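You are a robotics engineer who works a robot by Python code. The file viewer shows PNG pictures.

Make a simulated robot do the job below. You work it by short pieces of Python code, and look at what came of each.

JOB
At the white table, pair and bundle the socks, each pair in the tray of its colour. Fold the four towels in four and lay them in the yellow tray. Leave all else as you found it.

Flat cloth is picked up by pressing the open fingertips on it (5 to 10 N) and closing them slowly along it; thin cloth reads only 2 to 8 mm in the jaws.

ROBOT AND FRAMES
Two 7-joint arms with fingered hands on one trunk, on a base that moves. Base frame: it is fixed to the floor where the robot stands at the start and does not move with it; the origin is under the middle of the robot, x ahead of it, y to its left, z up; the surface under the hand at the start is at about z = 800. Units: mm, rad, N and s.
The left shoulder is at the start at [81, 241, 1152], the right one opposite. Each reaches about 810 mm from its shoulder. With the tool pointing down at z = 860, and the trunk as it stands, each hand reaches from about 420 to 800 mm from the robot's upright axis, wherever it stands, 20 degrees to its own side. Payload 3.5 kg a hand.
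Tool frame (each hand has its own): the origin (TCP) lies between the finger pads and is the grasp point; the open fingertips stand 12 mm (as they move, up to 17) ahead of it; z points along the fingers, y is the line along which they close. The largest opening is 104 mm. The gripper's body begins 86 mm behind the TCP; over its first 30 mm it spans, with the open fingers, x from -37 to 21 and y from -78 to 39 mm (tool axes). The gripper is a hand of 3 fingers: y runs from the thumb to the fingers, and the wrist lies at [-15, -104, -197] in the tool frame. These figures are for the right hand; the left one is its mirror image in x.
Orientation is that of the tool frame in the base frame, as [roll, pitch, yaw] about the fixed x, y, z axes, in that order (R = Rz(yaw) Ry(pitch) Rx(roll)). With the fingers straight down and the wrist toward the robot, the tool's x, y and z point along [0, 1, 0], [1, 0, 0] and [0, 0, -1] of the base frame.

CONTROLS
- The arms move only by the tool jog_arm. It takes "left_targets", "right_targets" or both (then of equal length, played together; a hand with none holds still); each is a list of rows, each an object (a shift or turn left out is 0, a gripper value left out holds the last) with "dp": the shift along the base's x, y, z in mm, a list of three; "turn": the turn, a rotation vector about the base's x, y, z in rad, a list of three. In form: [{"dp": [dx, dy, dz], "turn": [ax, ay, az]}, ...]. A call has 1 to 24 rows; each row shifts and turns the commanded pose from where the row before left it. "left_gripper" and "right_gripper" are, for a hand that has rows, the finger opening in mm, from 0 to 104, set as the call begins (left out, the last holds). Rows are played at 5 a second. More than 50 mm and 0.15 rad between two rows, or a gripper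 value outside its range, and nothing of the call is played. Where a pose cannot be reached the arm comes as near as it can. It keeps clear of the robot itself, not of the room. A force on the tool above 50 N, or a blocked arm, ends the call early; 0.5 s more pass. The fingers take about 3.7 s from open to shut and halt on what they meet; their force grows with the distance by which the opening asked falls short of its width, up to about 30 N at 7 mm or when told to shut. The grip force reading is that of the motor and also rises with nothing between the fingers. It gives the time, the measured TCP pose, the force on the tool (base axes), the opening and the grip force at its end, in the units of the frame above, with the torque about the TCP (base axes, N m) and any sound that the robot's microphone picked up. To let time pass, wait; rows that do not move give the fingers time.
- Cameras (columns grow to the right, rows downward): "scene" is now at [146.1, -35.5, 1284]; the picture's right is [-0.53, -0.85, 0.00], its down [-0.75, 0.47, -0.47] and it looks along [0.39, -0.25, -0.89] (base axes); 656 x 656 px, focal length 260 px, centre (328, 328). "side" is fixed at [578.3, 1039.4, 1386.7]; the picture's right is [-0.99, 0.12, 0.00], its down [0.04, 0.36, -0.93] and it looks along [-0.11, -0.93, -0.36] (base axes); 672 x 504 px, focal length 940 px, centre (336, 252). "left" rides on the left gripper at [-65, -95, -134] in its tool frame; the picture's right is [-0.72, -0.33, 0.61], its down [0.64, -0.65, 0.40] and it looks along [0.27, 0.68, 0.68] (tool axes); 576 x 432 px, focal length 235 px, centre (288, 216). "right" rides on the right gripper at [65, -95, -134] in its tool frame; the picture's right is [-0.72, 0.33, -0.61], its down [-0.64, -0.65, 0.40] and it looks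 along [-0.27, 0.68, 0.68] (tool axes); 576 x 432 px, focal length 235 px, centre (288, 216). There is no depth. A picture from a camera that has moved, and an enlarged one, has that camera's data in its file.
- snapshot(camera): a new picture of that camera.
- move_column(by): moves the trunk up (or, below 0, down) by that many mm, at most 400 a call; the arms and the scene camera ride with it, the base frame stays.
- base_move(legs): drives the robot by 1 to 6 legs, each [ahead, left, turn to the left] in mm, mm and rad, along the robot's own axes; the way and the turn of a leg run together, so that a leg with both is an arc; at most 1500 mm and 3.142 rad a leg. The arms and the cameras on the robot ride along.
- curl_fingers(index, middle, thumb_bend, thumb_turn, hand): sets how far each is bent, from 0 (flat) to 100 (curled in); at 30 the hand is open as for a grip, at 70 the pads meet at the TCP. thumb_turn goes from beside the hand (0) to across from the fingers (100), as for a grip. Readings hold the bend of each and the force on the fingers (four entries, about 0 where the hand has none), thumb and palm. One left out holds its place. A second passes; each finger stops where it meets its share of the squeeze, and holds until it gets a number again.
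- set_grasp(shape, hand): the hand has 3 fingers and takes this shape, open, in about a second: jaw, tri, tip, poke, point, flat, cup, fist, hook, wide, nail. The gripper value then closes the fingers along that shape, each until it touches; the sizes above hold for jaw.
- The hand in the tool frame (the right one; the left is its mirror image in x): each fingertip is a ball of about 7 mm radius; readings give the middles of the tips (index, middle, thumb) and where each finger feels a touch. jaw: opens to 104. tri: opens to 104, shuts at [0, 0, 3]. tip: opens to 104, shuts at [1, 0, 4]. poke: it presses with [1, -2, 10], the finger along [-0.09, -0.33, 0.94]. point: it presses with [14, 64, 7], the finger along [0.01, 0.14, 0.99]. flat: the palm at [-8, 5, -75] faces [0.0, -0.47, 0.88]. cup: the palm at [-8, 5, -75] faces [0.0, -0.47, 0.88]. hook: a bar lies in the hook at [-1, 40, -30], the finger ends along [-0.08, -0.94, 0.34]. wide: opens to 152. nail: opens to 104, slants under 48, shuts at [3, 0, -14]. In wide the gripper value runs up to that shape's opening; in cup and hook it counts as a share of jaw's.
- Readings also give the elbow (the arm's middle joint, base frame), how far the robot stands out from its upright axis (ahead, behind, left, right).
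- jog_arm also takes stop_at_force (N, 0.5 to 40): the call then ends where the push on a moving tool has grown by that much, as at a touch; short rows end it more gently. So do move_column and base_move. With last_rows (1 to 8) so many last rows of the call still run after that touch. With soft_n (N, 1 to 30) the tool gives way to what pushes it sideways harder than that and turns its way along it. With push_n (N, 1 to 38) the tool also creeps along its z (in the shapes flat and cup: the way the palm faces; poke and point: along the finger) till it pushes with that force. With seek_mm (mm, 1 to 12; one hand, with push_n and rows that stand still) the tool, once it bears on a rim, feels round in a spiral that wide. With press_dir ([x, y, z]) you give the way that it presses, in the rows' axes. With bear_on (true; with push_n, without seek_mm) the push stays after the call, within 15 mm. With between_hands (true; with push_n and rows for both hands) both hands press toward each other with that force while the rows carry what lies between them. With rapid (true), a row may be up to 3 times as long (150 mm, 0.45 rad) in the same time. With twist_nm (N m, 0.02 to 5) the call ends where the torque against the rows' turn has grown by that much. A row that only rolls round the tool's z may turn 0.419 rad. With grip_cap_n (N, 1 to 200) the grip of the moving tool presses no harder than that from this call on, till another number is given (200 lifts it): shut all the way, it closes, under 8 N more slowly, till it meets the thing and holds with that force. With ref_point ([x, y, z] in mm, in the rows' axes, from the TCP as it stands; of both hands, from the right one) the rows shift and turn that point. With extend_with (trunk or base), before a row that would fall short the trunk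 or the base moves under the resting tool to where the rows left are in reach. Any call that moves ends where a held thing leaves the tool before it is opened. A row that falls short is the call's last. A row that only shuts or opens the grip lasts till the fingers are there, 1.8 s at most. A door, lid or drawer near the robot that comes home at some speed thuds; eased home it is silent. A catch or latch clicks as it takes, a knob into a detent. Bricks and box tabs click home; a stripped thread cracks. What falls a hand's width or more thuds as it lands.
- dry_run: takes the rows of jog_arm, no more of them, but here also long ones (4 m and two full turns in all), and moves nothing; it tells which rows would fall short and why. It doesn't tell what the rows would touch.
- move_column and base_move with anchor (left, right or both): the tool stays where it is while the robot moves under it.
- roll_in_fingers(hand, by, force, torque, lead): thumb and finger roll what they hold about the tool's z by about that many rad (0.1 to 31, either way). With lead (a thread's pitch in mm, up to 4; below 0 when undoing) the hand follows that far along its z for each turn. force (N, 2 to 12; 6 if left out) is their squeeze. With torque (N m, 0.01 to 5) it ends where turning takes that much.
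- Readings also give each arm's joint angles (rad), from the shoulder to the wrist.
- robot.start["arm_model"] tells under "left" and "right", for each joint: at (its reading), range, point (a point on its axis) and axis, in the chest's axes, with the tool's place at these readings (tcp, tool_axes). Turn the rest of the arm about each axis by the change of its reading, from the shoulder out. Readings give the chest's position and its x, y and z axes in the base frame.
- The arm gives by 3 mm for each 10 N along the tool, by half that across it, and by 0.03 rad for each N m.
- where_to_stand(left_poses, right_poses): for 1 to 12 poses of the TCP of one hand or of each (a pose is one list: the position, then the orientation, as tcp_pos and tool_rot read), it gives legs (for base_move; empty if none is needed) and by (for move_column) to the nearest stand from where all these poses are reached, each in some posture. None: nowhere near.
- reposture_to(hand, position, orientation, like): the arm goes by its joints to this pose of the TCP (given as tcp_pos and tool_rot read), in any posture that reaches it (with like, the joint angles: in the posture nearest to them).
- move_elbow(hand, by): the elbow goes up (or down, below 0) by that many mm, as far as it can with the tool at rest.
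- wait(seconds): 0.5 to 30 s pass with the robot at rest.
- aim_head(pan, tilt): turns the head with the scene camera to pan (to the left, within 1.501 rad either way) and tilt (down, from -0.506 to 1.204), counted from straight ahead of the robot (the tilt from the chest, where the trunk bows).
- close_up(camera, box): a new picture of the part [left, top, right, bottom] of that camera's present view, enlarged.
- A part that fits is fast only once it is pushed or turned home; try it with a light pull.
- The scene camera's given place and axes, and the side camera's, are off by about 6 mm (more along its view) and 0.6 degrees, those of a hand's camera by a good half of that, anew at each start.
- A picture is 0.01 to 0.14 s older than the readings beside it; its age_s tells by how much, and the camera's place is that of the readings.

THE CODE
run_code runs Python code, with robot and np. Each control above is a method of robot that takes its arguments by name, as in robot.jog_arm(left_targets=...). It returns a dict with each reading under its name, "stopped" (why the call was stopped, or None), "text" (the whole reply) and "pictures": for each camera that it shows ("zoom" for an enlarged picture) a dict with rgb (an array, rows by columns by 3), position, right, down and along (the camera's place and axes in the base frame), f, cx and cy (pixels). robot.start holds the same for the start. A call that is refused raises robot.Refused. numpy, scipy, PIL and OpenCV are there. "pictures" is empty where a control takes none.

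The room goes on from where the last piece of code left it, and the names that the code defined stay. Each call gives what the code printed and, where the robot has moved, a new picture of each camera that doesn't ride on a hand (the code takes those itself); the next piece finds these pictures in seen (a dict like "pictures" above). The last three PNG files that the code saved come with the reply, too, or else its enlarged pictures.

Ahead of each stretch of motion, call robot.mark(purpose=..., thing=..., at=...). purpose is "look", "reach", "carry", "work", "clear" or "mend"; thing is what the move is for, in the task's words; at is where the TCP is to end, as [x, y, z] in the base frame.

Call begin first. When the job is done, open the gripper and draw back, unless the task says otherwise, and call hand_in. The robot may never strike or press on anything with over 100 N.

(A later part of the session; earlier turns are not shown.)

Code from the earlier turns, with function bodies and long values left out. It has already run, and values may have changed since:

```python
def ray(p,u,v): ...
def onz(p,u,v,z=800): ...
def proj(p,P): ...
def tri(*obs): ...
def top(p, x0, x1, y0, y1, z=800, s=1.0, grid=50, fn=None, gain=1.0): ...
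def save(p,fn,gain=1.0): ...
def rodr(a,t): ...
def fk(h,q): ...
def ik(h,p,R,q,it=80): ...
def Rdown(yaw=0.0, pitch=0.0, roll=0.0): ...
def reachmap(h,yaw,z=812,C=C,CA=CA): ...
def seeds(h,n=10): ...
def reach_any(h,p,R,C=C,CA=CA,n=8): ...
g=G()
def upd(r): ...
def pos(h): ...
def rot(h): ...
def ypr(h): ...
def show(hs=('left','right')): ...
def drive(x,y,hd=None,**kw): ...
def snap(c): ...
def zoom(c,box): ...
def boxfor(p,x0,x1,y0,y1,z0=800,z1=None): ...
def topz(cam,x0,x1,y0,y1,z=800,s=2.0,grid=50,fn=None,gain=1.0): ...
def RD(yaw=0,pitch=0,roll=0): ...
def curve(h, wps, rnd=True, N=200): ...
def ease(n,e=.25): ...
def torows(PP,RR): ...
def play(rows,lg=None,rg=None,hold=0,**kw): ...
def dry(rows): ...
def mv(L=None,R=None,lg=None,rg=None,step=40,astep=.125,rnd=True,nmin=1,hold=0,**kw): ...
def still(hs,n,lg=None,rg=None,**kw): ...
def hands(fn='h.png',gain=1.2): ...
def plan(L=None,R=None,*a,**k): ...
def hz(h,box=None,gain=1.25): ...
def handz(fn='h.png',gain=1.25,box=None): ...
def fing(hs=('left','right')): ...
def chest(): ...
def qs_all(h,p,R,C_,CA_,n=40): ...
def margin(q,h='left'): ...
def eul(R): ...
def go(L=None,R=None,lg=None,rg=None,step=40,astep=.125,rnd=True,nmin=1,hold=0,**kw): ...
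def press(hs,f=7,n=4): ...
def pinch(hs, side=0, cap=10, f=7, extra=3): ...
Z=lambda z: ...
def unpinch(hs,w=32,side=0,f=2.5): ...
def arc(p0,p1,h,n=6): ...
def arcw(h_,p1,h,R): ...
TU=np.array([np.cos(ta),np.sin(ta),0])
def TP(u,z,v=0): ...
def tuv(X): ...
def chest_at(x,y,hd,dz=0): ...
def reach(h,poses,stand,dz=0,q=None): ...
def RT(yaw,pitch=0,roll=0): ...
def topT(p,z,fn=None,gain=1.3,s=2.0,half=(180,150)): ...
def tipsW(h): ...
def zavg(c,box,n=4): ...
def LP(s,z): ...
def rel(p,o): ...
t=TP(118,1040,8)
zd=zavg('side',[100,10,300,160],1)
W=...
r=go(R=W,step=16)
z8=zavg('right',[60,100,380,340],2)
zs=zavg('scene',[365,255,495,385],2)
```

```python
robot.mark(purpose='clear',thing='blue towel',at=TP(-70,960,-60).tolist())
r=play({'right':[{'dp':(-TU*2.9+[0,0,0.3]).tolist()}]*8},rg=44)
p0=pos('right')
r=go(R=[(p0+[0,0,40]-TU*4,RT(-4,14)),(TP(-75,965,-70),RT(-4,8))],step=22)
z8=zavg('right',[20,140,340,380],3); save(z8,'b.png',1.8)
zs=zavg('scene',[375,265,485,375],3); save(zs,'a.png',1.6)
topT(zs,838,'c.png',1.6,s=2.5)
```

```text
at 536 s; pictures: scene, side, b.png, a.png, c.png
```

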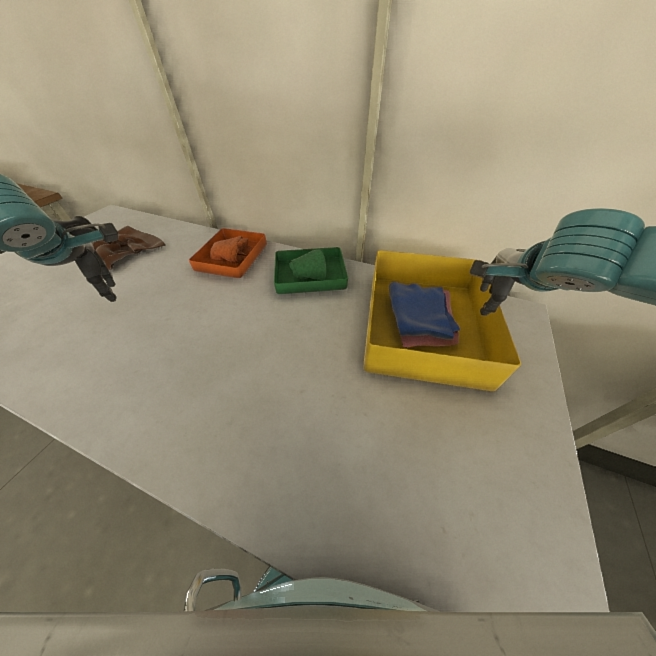

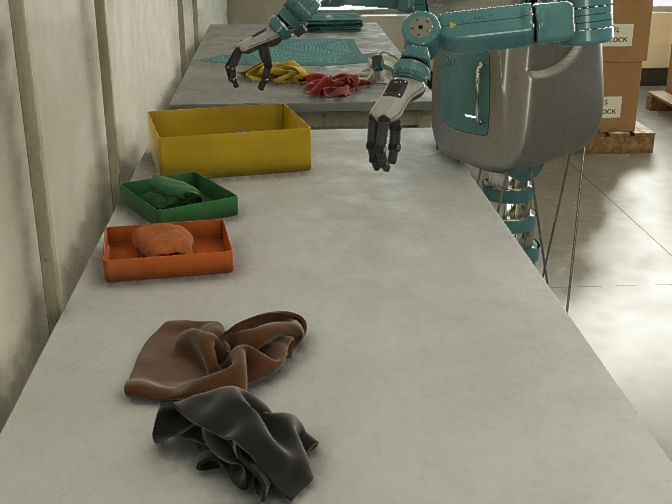

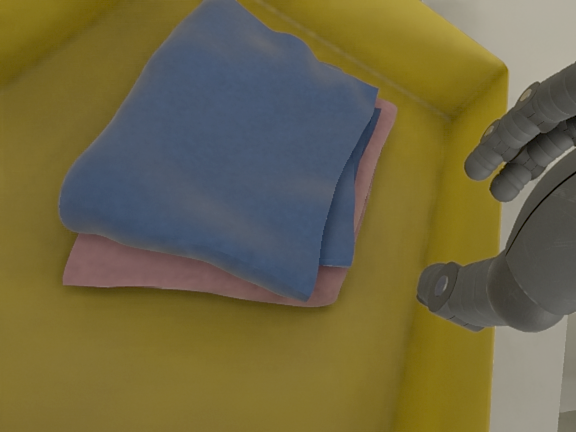

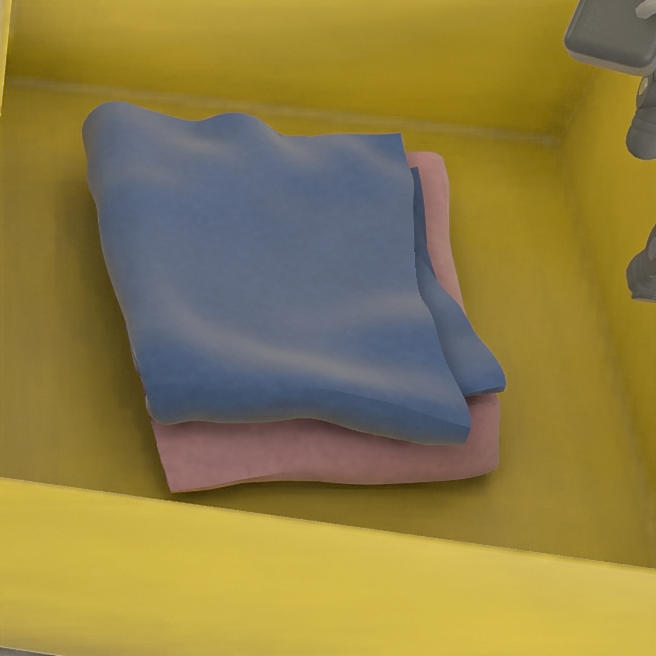

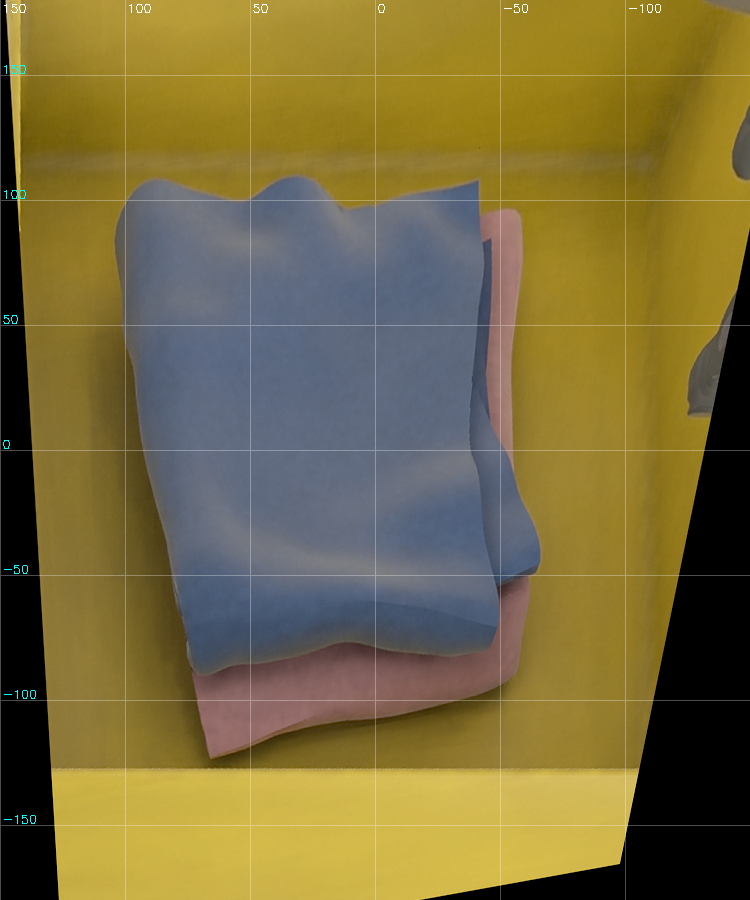

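```python
robot.mark(purpose='reach',thing='brown towel',at=[520,-450,965])
r=drive(-45,-100,-0.058); print(r['stopped']); show()
p=snap('scene'); b=boxfor(p,440,780,-270,60,810); print(b)
zs=zavg('scene',b,3); save(zs,'a.png',1.5)
zd=zavg('side',[110,285,330,450],3); save(zd,'b.png',1.4)
top(zs,440,780,-270,60,z=810,s=2.4,fn='c.png',gain=1.5)
```

```text
None
left [545.  298.1 959.7] ypr [33.5  0.2  0.2] w 32.9 gf 0.0 F [-0.1, 0.5, 1.0] q [ 2.02  1.12 -1.93  1.7   1.04 -1.24  1.32] el [204.0, 383.0, 1187.0]
right [ 479.  -441.7  964.3] ypr [-25.    8.    1.7] w 44.4 gf 0.2 F [0.9, 0.3, 0.4] q [ 1.79  1.11 -1.66  2.1   0.78 -1.38  1.49] el [166.0, -614.0, 1159.0]
base [-52.8, -104.8, -0.048] chest [8.9, -108.8, 1157.4] t 540.7
[np.float64(241.3008637416636), np.float64(270.1268707444665), np.float64(392.74990100251586), np.float64(371.28783172056995)]
at 541 s; pictures: scene, side, a.png, b.png, c.png
```

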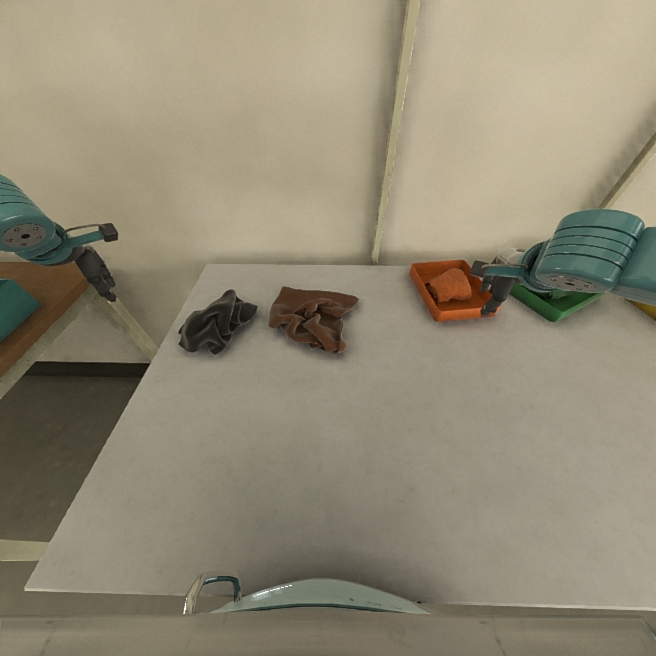

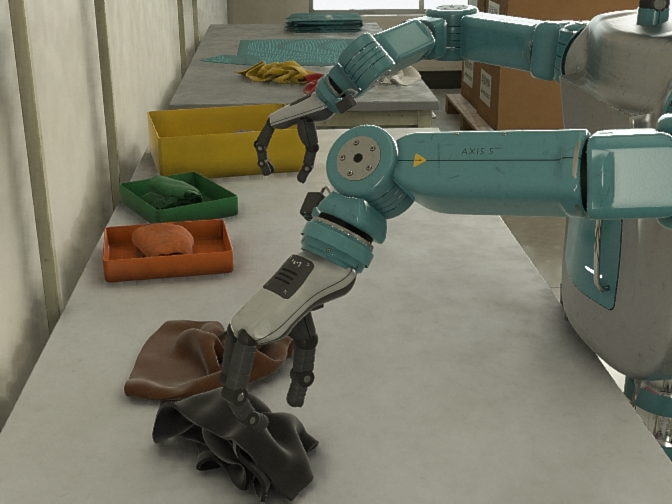

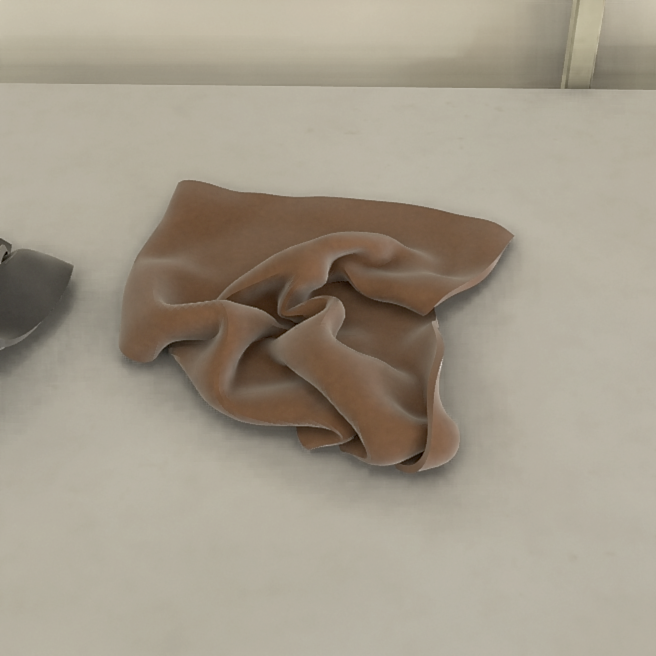

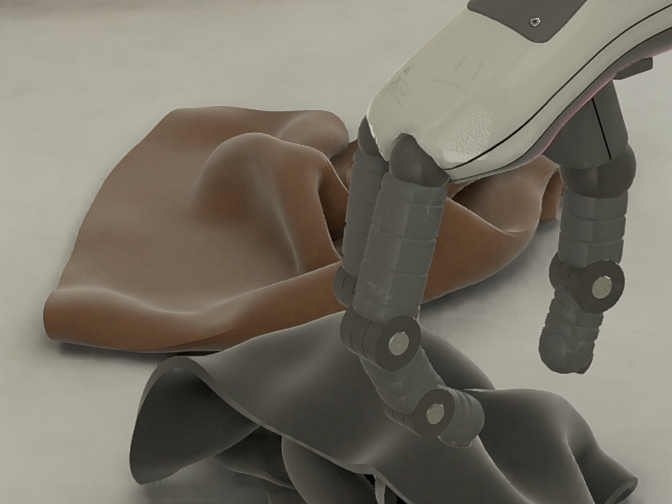

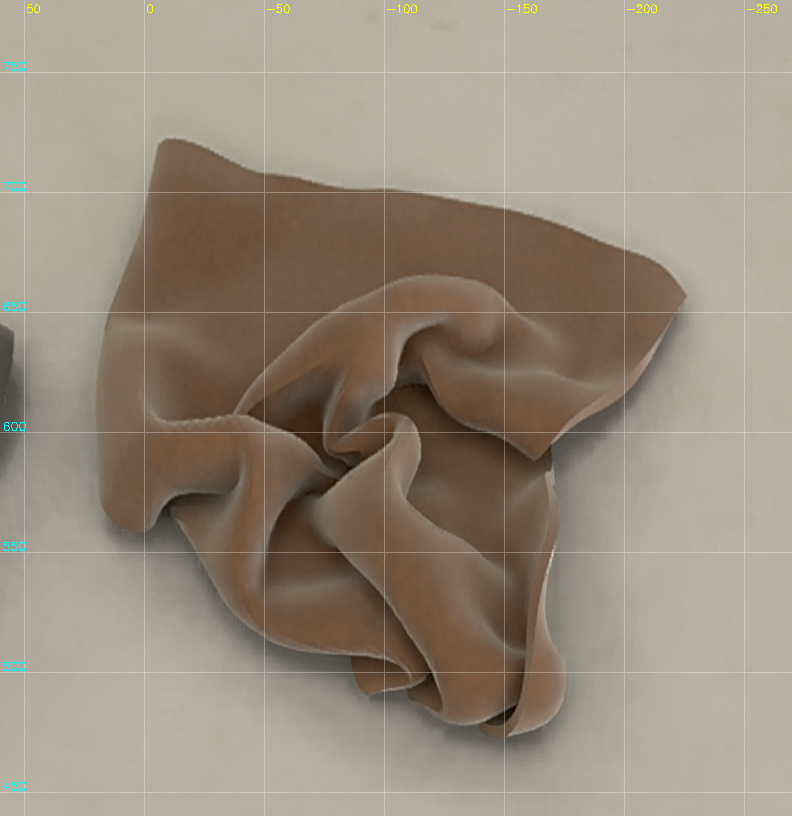

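```python
for h,fn in (('right','a.png'),('left','b.png')):
    p=snap(h); b=np.array(boxfor(p,460,740,-240,30,815)); print(h,b)
    b=np.clip(b,0,[576,432,576,432])
    try:
        z=zavg(h,b,3); save(z,fn,1.7); setattr(g,'z'+h,z)
    except Exception as e: print(e); save(p,fn)
zs2=zavg('scene',[262,278,368,384],4); save(zs2,'c.png',1.7)
```

```text
right [  0.   0. 576. 432.]
left [  0.   0. 576. 432.]
at 541 s; pictures: a.png, b.png, c.png
```

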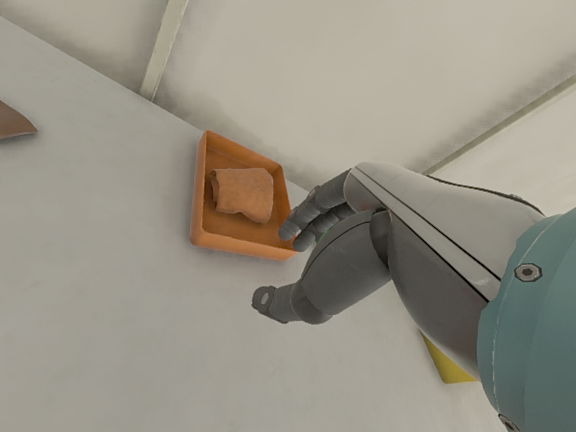

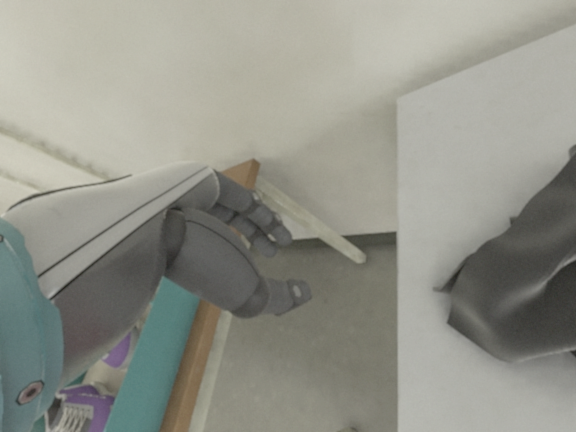

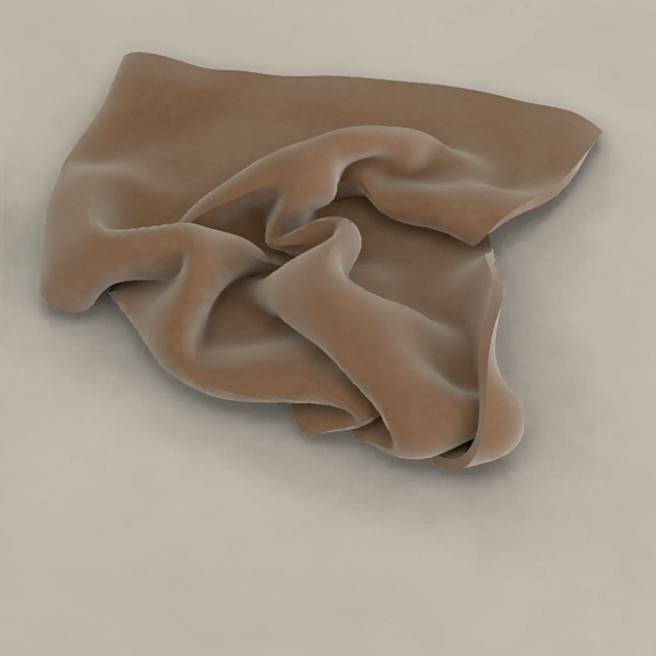

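```python
G=np.array([651,-194,0.])
print(reach('right',[(G+[0,0,840],RD(-10)),(G+[0,0,811],RD(-10))],g.r['robot x, y, heading']))
print(dry(plan(R=[(G+[0,0,880],RD(-10)),(G+[0,0,810],RD(-10))])))
robot.mark(purpose='reach',thing='brown towel',at=(G+[0,0,813]).tolist())
r=go(R=[(G+[-40,-50,915],RD(-14,3)),(G+[0,0,850],RD(-10))],rg=32,step=34)
show(['right']); print(np.round(tipsW('right')))
z8=zavg('right',[136,160,416,370],2); save(z8,'a.png',1.6)
top(z8,580,720,-260,-120,z=806,s=4.5,fn='b.png',gain=1.5,grid=20)
```

```text
['ok(q4 0.72 m 0.41)', 'ok(q4 0.61 m 0.37)']
every row is in reach
right fingertips at the last pose, as now bent (base frame): [[681.0, -193.0, 806.0], [678.0, -209.0, 806.0], [621.0, -188.0, 807.0]]
right [ 650.8 -192.5  849.7] ypr [-9.9 -0.   0. ] w 31.5 gf 0.0 F [-0.3, 0.2, 0.1] q [ 1.56  0.02 -1.62  0.74  0.92 -1.02  1.07] el [315.0, -341.0, 1097.0]
base [-52.8, -104.5, -0.048] chest [9.2, -108.1, 1157.0] t 543.7
[[ 675. -190.  846.]
 [ 672. -208.  846.]
 [ 628. -188.  846.]]
at 544 s; pictures: scene, side, a.png, b.png
```

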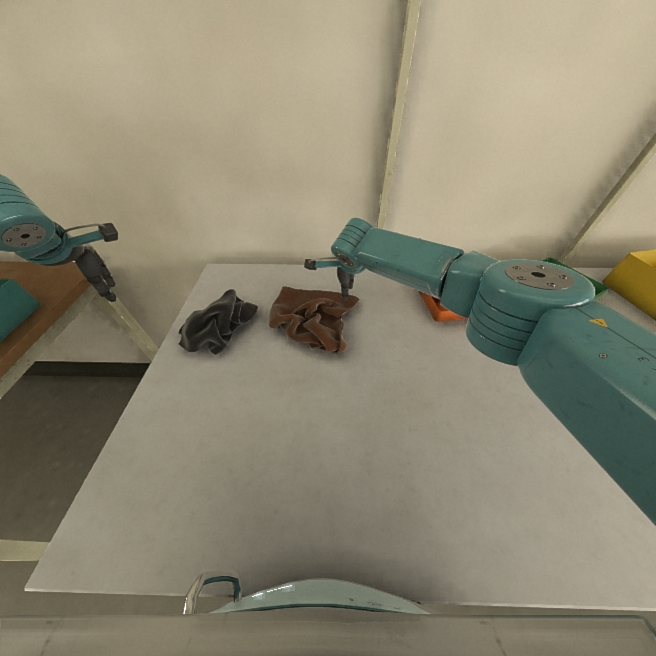

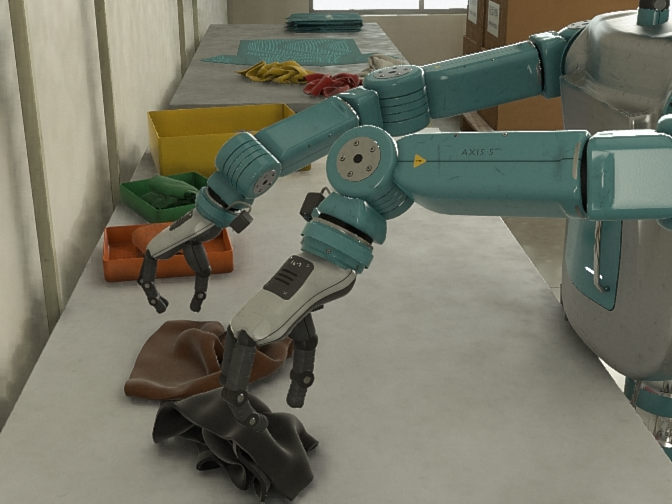

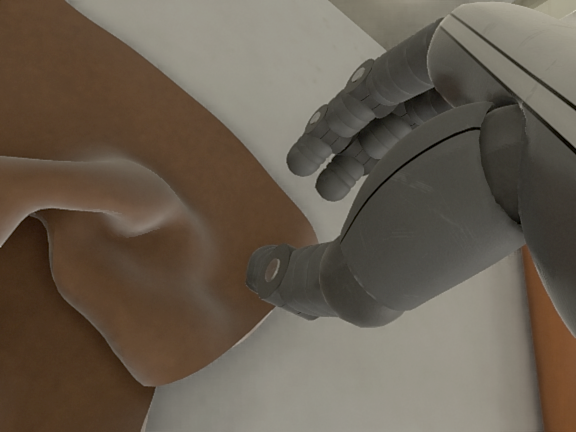

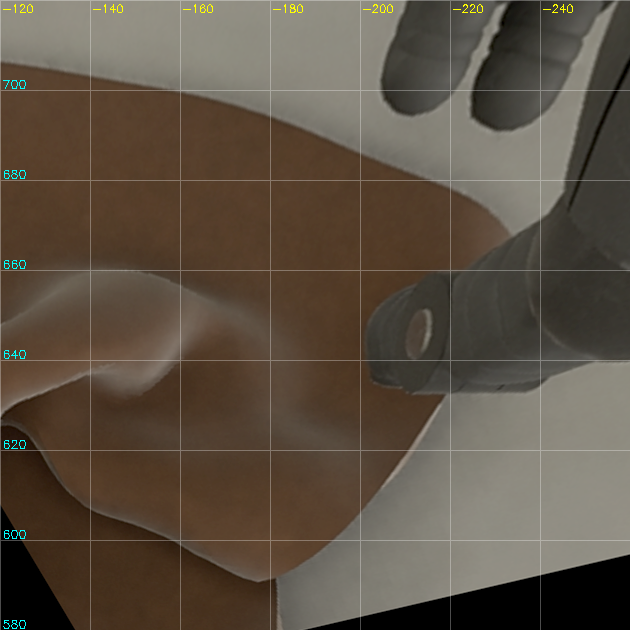

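```python
G=np.array([652,-199,0.])
r=go(R=[(G+[0,0,816],RD(-15))],step=14)
press(['right'],7); pinch(['right'],side=-1,cap=10,f=7); fing(['right']); show(['right'])
t=np.array([470,-290,1300.])
robot.mark(purpose='work',thing='brown towel',at=t.tolist())
r=go(R=[(np.array([615,-200,900.]),RD(-12,5)),(np.array([545,-220,1130.]),RD(-5,20)),(t,RD(5,35))],L=[(np.array([470,230,1000.]),RD(0,10))],step=34); print(r['stopped']); fing(['right']); show()
upd(robot.wait(seconds=1.0))
zs=zavg('scene',[290,30,620,400],2); save(zs,'a.png',1.5)
zd=zavg('side',[100,0,500,380],2); save(zd,'b.png',1.4)
hands('c.png',1.4)
```

```text
right gap 15.1 [[5.7, 3.8, 4.2], [-11.7, 4.4, 4.0], [-0.1, -11.0, 3.9]] bend [68.0, 71.0, 70.0, 100.0] ff [0.0, 0.0, 0.0, 0.0, 0.0, 0.0] gf 10.2 w 0.0
right [ 639.4 -195.   815.4] ypr [-14.8   0.    0.2] w 0.0 gf 10.2 F [0.3, 0.4, 6.3] q [ 1.5   0.02 -1.64  0.75  0.84 -1.03  1.21] el [311.0, -339.0, 1078.0]
base [-52.8, -104.5, -0.048] chest [8.6, -108.0, 1157.0] t 548.4
None
right gap 14.7 [[5.9, 5.0, 5.0], [-11.7, 4.4, 4.0], [-0.2, -10.0, 4.2]] bend [67.0, 71.0, 70.0, 100.0] ff [0.0, 0.0, 0.0, 0.0, 0.1, 0.0] gf 9.9 w 0.0
left [470.  230.3 999.8] ypr [-0.1  9.9  0. ] w 32.9 gf 0.1 F [0.5, 0.7, 0.0] q [ 2.09  1.44 -1.86  2.2   1.   -1.05  0.96] el [118.0, 424.0, 1168.0]
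right [ 469.2 -291.5 1296.5] ypr [ 4.5 35.  -0.2] w 0.0 gf 9.9 F [0.6, 0.6, -1.6] q [ 2.24  0.82 -1.24  2.04  1.07 -1.46  1.08] el [203.0, -560.0, 1269.0]
base [-52.8, -104.5, -0.048] chest [9.4, -108.1, 1156.3] t 552.9
at 557 s; pictures: scene, side, a.png, b.png, c.png
```

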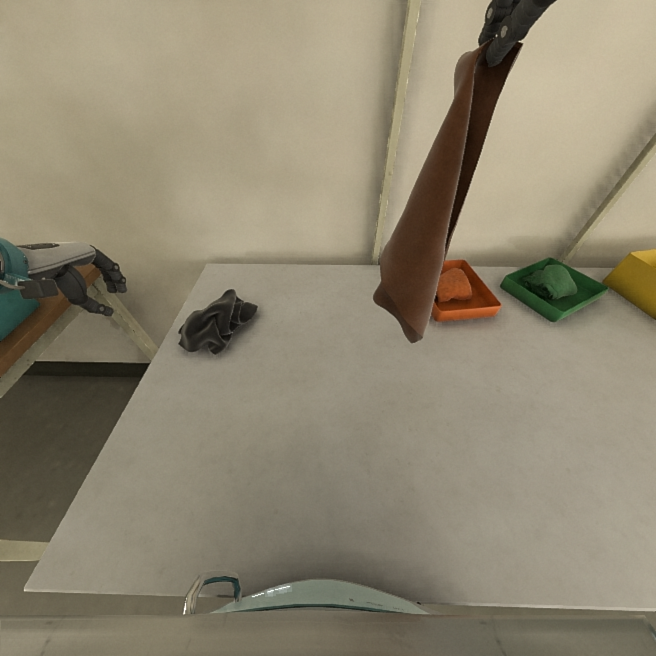

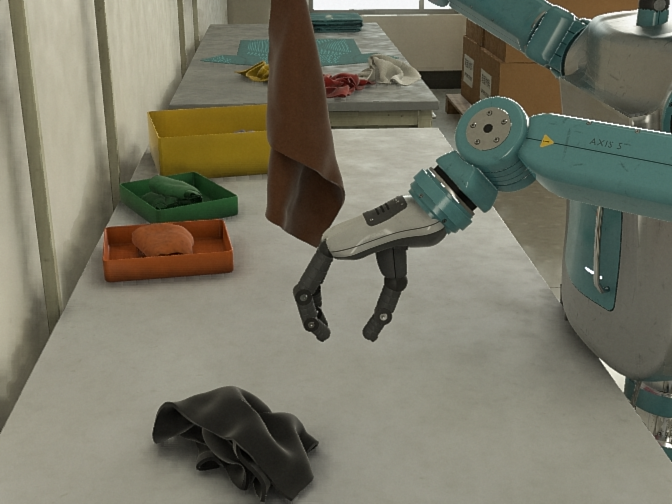

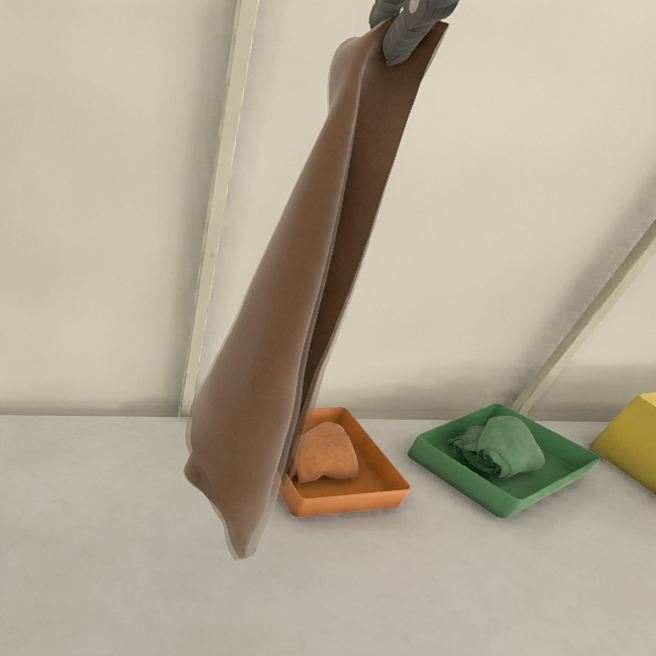

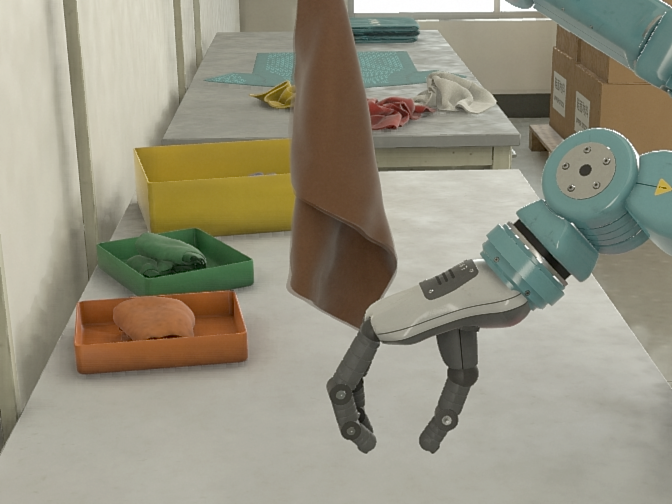

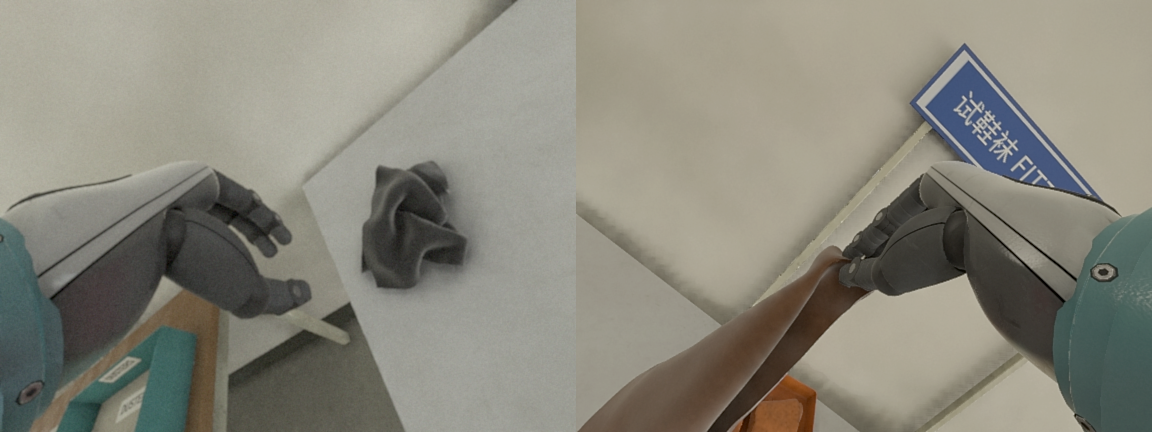

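```python
zs=zoom('scene',[345,215,485,355]); save(zs,'a.png',1.9)
zd=zoom('side',[215,110,415,260]); save(zd,'b.png',1.7)
print(zs['position'])
```

```text
[ 119.2 -113.1 1302.7]
at 560 s; pictures: a.png, b.png
```

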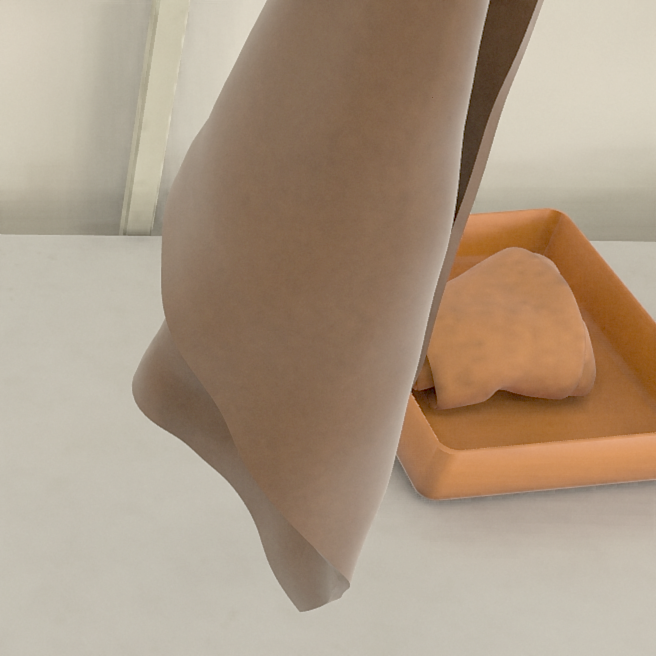

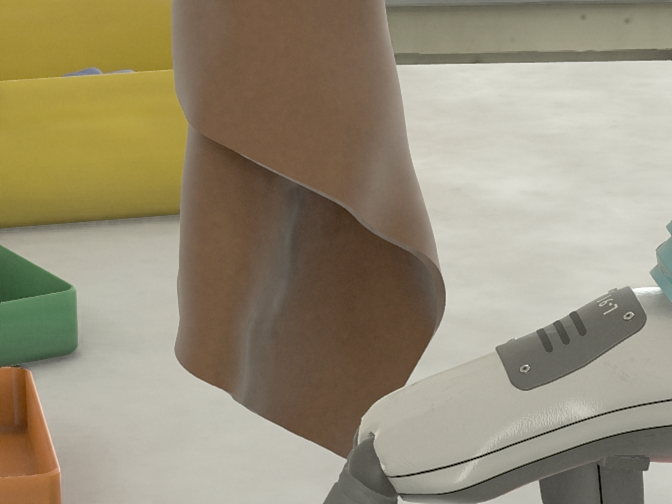

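```python
P=pos('right'); print(P)
for z in (930,950,970): X=onz(zs,415,388,z); print(z,X.round(),np.linalg.norm(X-P).round())
for nm,a,b in [('lowest',(302,610),(355,462)),('farfold',(133,395),(178,358)),('nearfold',(350,585),(443,310)),('short',(168,325),(195,132))]:
    X,e=tri((zs,*a),(zd,*b)); print(nm,X.round(),e,np.linalg.norm(X-P).round())
z8=zoom('right',[40,230,320,432]); save(z8,'a.png',2.0)
z7=zoom('scene',[430,10,560,140]); save(z7,'b.png',2.0)
```

```text
[ 469.4 -291.4 1296. ]
930 [ 523. -356.  930.] 375.0
950 [ 501. -343.  950.] 351.0
970 [ 479. -330.  970.] 328.0
lowest [ 439. -295.  879.] [1.0, 1.0] 418.0
farfold [ 516. -226.  949.] [9.0, 9.0] 356.0
nearfold [ 398. -286.  951.] [3.3, 3.3] 352.0
short [ 495. -230. 1029.] [28.4, 28.4] 275.0
at 560 s; pictures: a.png, b.png
```

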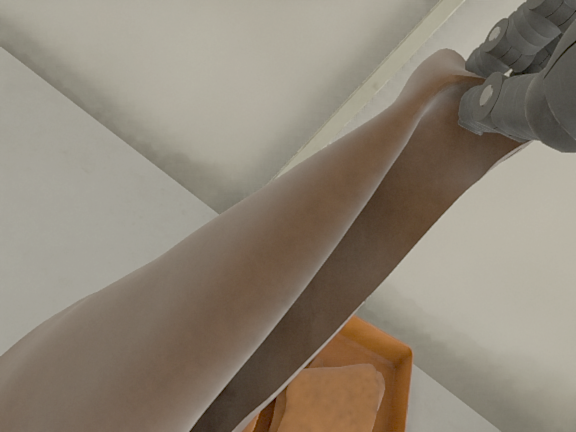

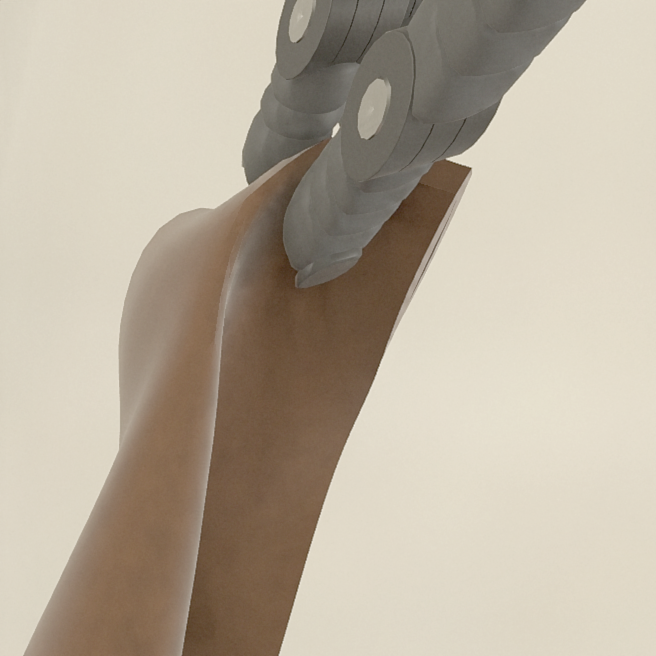

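```python
W=[(np.array([440,-160,1275.]),RD(50,12,8)),(np.array([415,-30,1228.]),RD(88,0,12)),(np.array([412,-70,1190.]),None),(np.array([412,-180,1120.]),RD(88,0,6)),(np.array([418,-320,1000.]),RD(85,0,0)),(np.array([425,-410,910.]),RD(80,0,0))]
print(reach('right',[(w[0],w[1] if w[1] is not None else RD(88,0,12)) for w in W],g.r['robot x, y, heading']))
print(RD(88,0,12)[:,2])
WL=[(np.array([430,260,1000.]),RD(0,5))]
print(dry(plan(R=W,step=30)))
```

```text
['ok(q4 1.49 m 0.67)', 'ok(q4 0.72 m 0.29)', 'ok(q4 1.06 m 0.43)', 'ok(q4 1.52 m 0.51)', 'ok(q4 1.76 m 0.64)', 'ok(q4 1.64 m 0.75)']
[-0.20778504  0.00725601 -0.9781476 ]
every row is in reach
right fingertips at the last pose, as now bent (base frame): [[420.0, -404.0, 905.0], [437.0, -408.0, 906.0], [424.0, -420.0, 906.0]]
at 560 s; pictures: scene, side
```

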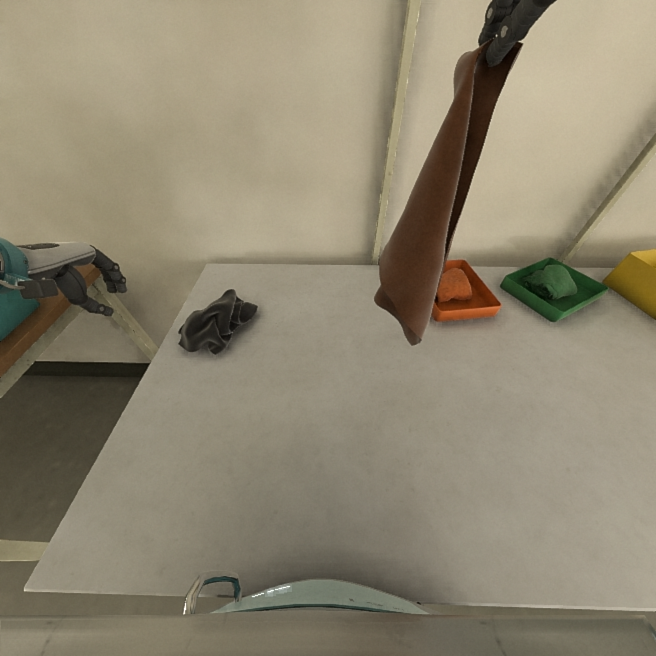

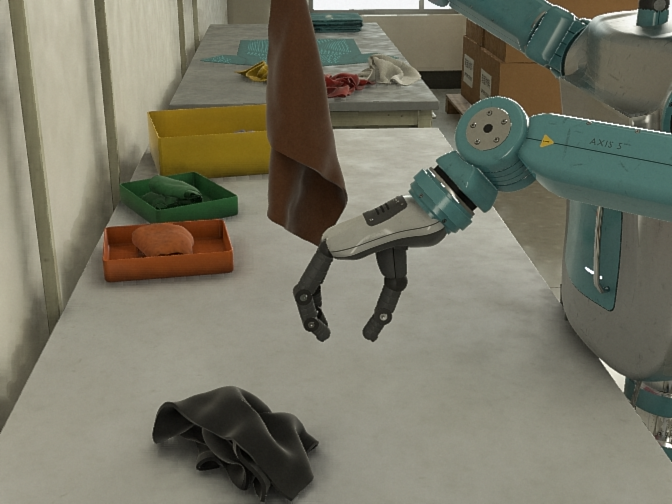

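```python
W=[(np.array([445,-170,1280.]),RD(48,22)),(np.array([415,-40,1235.]),RD(88,15))]
robot.mark(purpose='work',thing='brown towel',at=W[-1][0].tolist())
r=go(R=W,L=[(np.array([430,290,1040.]),RD(-20,10))],step=26,astep=.11); print(r['stopped']); show(); fing(['right'])
upd(robot.wait(seconds=0.5))
zs=zoom('scene',[130,180,370,420]); save(zs,'a.png',1.7)
zd=zoom('side',[200,100,520,340]); save(zd,'b.png',1.5)
```

```text
None
left [ 430.3  290.  1040.6] ypr [-19.9  10.3   0.1] w 32.9 gf 0.1 F [0.2, 0.6, 0.3] q [ 2.16  1.7  -1.74  2.05  1.58 -0.99  0.08] el [47.0, 434.0, 1146.0]
right [ 415.   -39.9 1235.3] ypr [88.  15.1  0.1] w 0.0 gf 9.9 F [0.2, 0.3, -0.3] q [ 1.98  0.17 -1.04  1.28  1.97 -1.31 -0.33] el [306.0, -389.0, 1239.0]
base [-52.8, -104.5, -0.048] chest [8.9, -108.2, 1157.8] t 564.1
right gap 14.0 [[5.9, 5.0, 5.0], [-11.3, 2.7, 2.6], [1.0, -10.2, 5.6]] bend [67.0, 71.0, 70.0, 100.0] ff [0.0, 0.0, 0.0, 0.0, 0.0, 0.1] gf 9.9 w 0.0
at 566 s; pictures: scene, side, a.png, b.png
```

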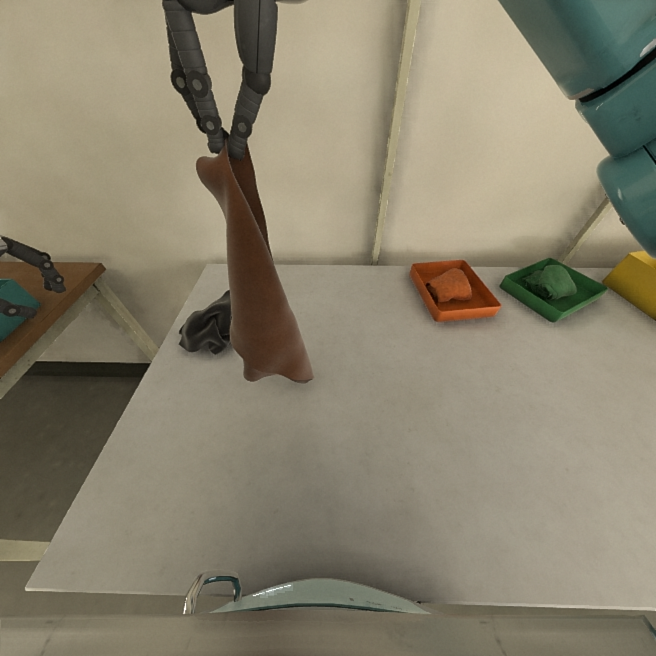

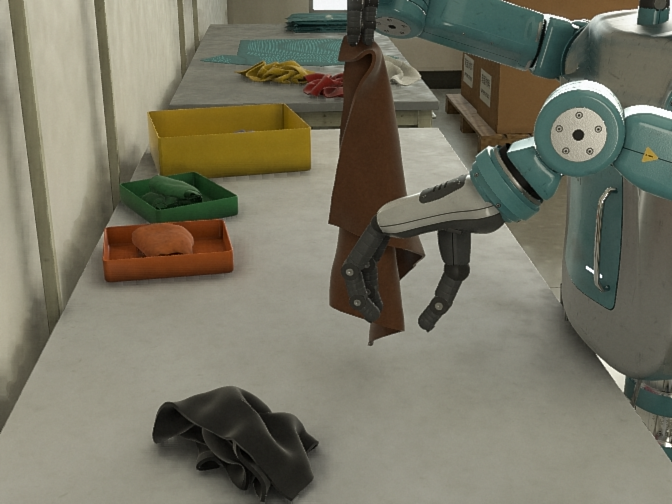

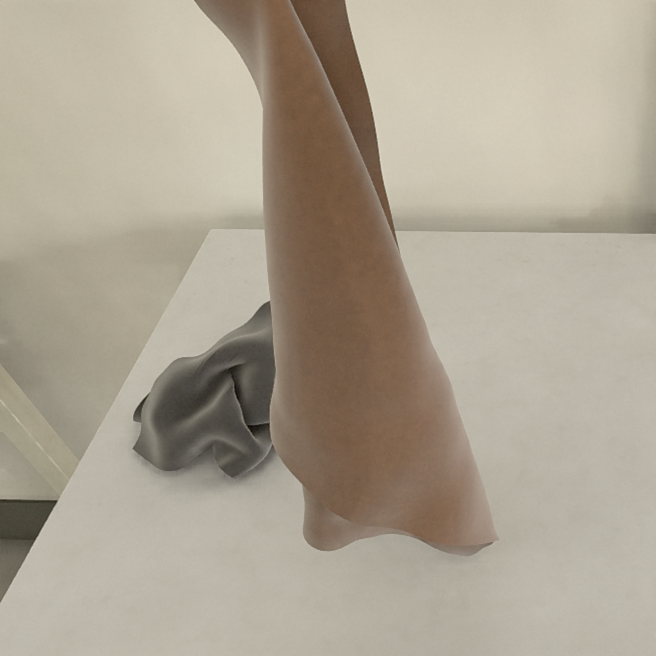

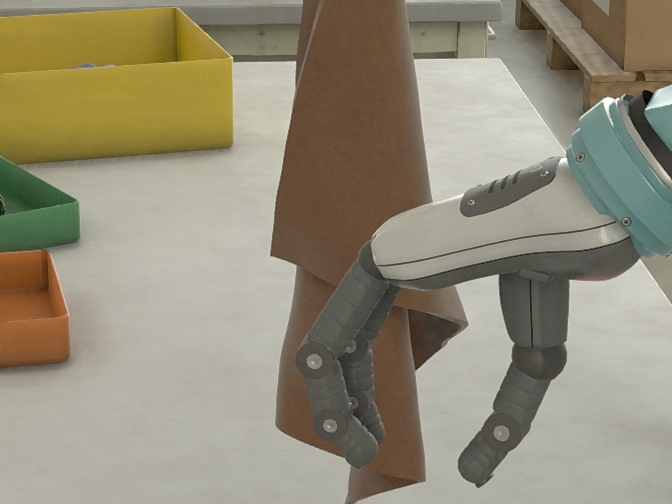

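```python
W=[(np.array([413,-62,1198.]),None),(np.array([412,-180,1120.]),RD(88,10)),(np.array([418,-320,1000.]),RD(85,5)),(np.array([425,-420,900.]),RD(80,0))]
robot.mark(purpose='work',thing='brown towel',at=W[-1][0].tolist())
r=go(R=W,L=[(np.array([430,170,990.]),RD(-20,5))],step=28); print(r['stopped']); show(); fing(['right'])
q=topz('scene',280,600,-480,40,z=810,s=1.7,fn='a.png',gain=1.5); save(q,'c.png',1.5); g.q=q
zd=zoom('side',[230,220,470,400]); save(zd,'b.png',1.5)
```

```text
None
left [430.2 169.8 989.6] ypr [-20.    5.2  -0.2] w 32.9 gf 0.1 F [0.1, 0.3, 0.8] q [ 2.13  1.43 -1.9   2.27  1.22 -0.96  0.67] el [122.0, 422.0, 1172.0]
right [ 425.2 -419.7  899.6] ypr [80.1  0.1  0.1] w 0.0 gf 9.8 F [0.2, 0.5, -0.1] q [ 1.26  1.09 -1.1   1.6   1.91 -1.27 -1.06] el [156.0, -611.0, 1090.0]
base [-52.8, -104.5, -0.048] chest [8.9, -108.0, 1157.5] t 571.6
right gap 15.8 [[5.9, 5.0, 5.0], [-11.3, 2.7, 2.6], [0.8, -11.9, 5.4]] bend [67.0, 71.0, 70.0, 100.0] ff [0.1, 0.0, 0.0, 0.1, 0.1, 0.0] gf 9.8 w 0.0
at 572 s; pictures: scene, side, a.png, c.png, b.png
```

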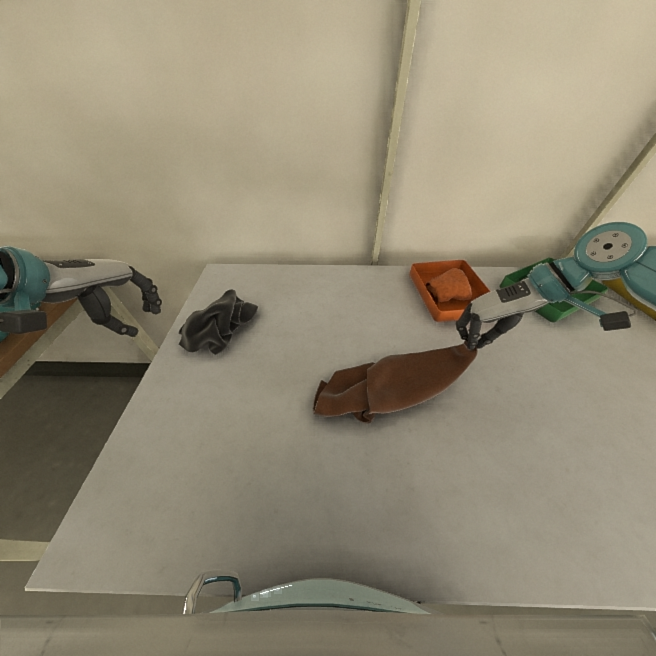

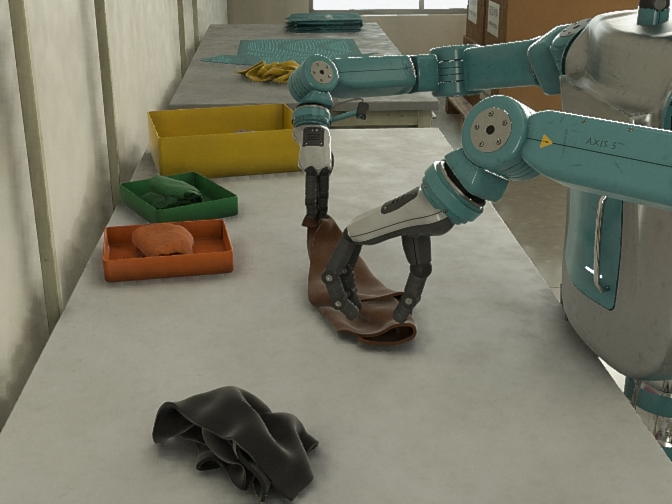

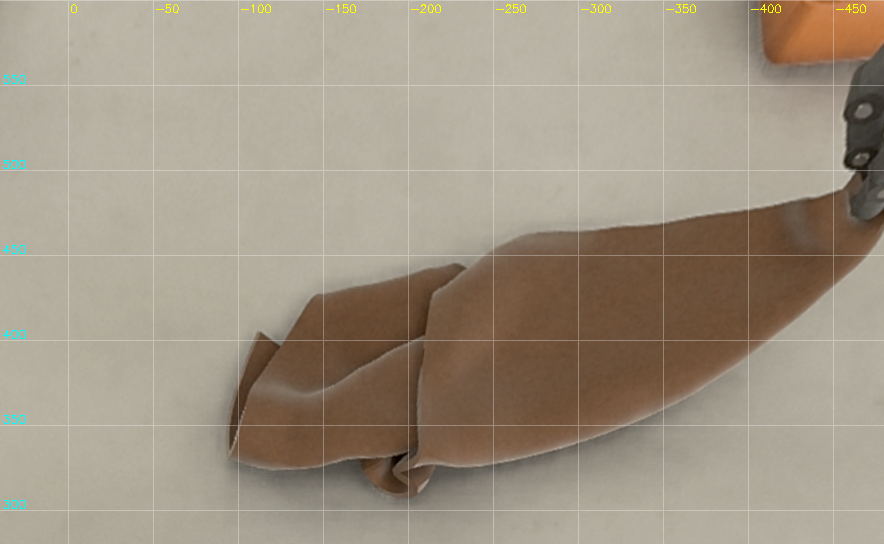

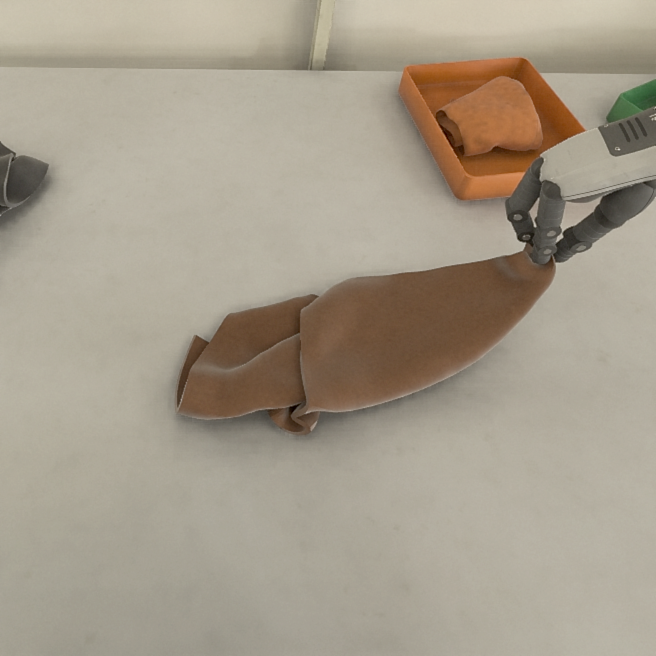

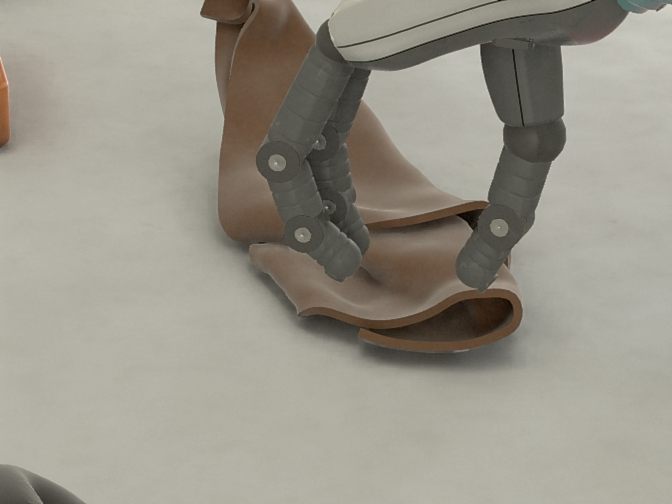

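```python
zd=zavg('side',[305,290,425,380],3); save(zd,'b.png',1.8)
zs=zavg('scene',[305,345,395,435],3); save(zs,'a.png',1.9)
z8=snap('left'); save(z8,'c.png',1.4)
```

```text
at 572 s; pictures: b.png, a.png, c.png
```

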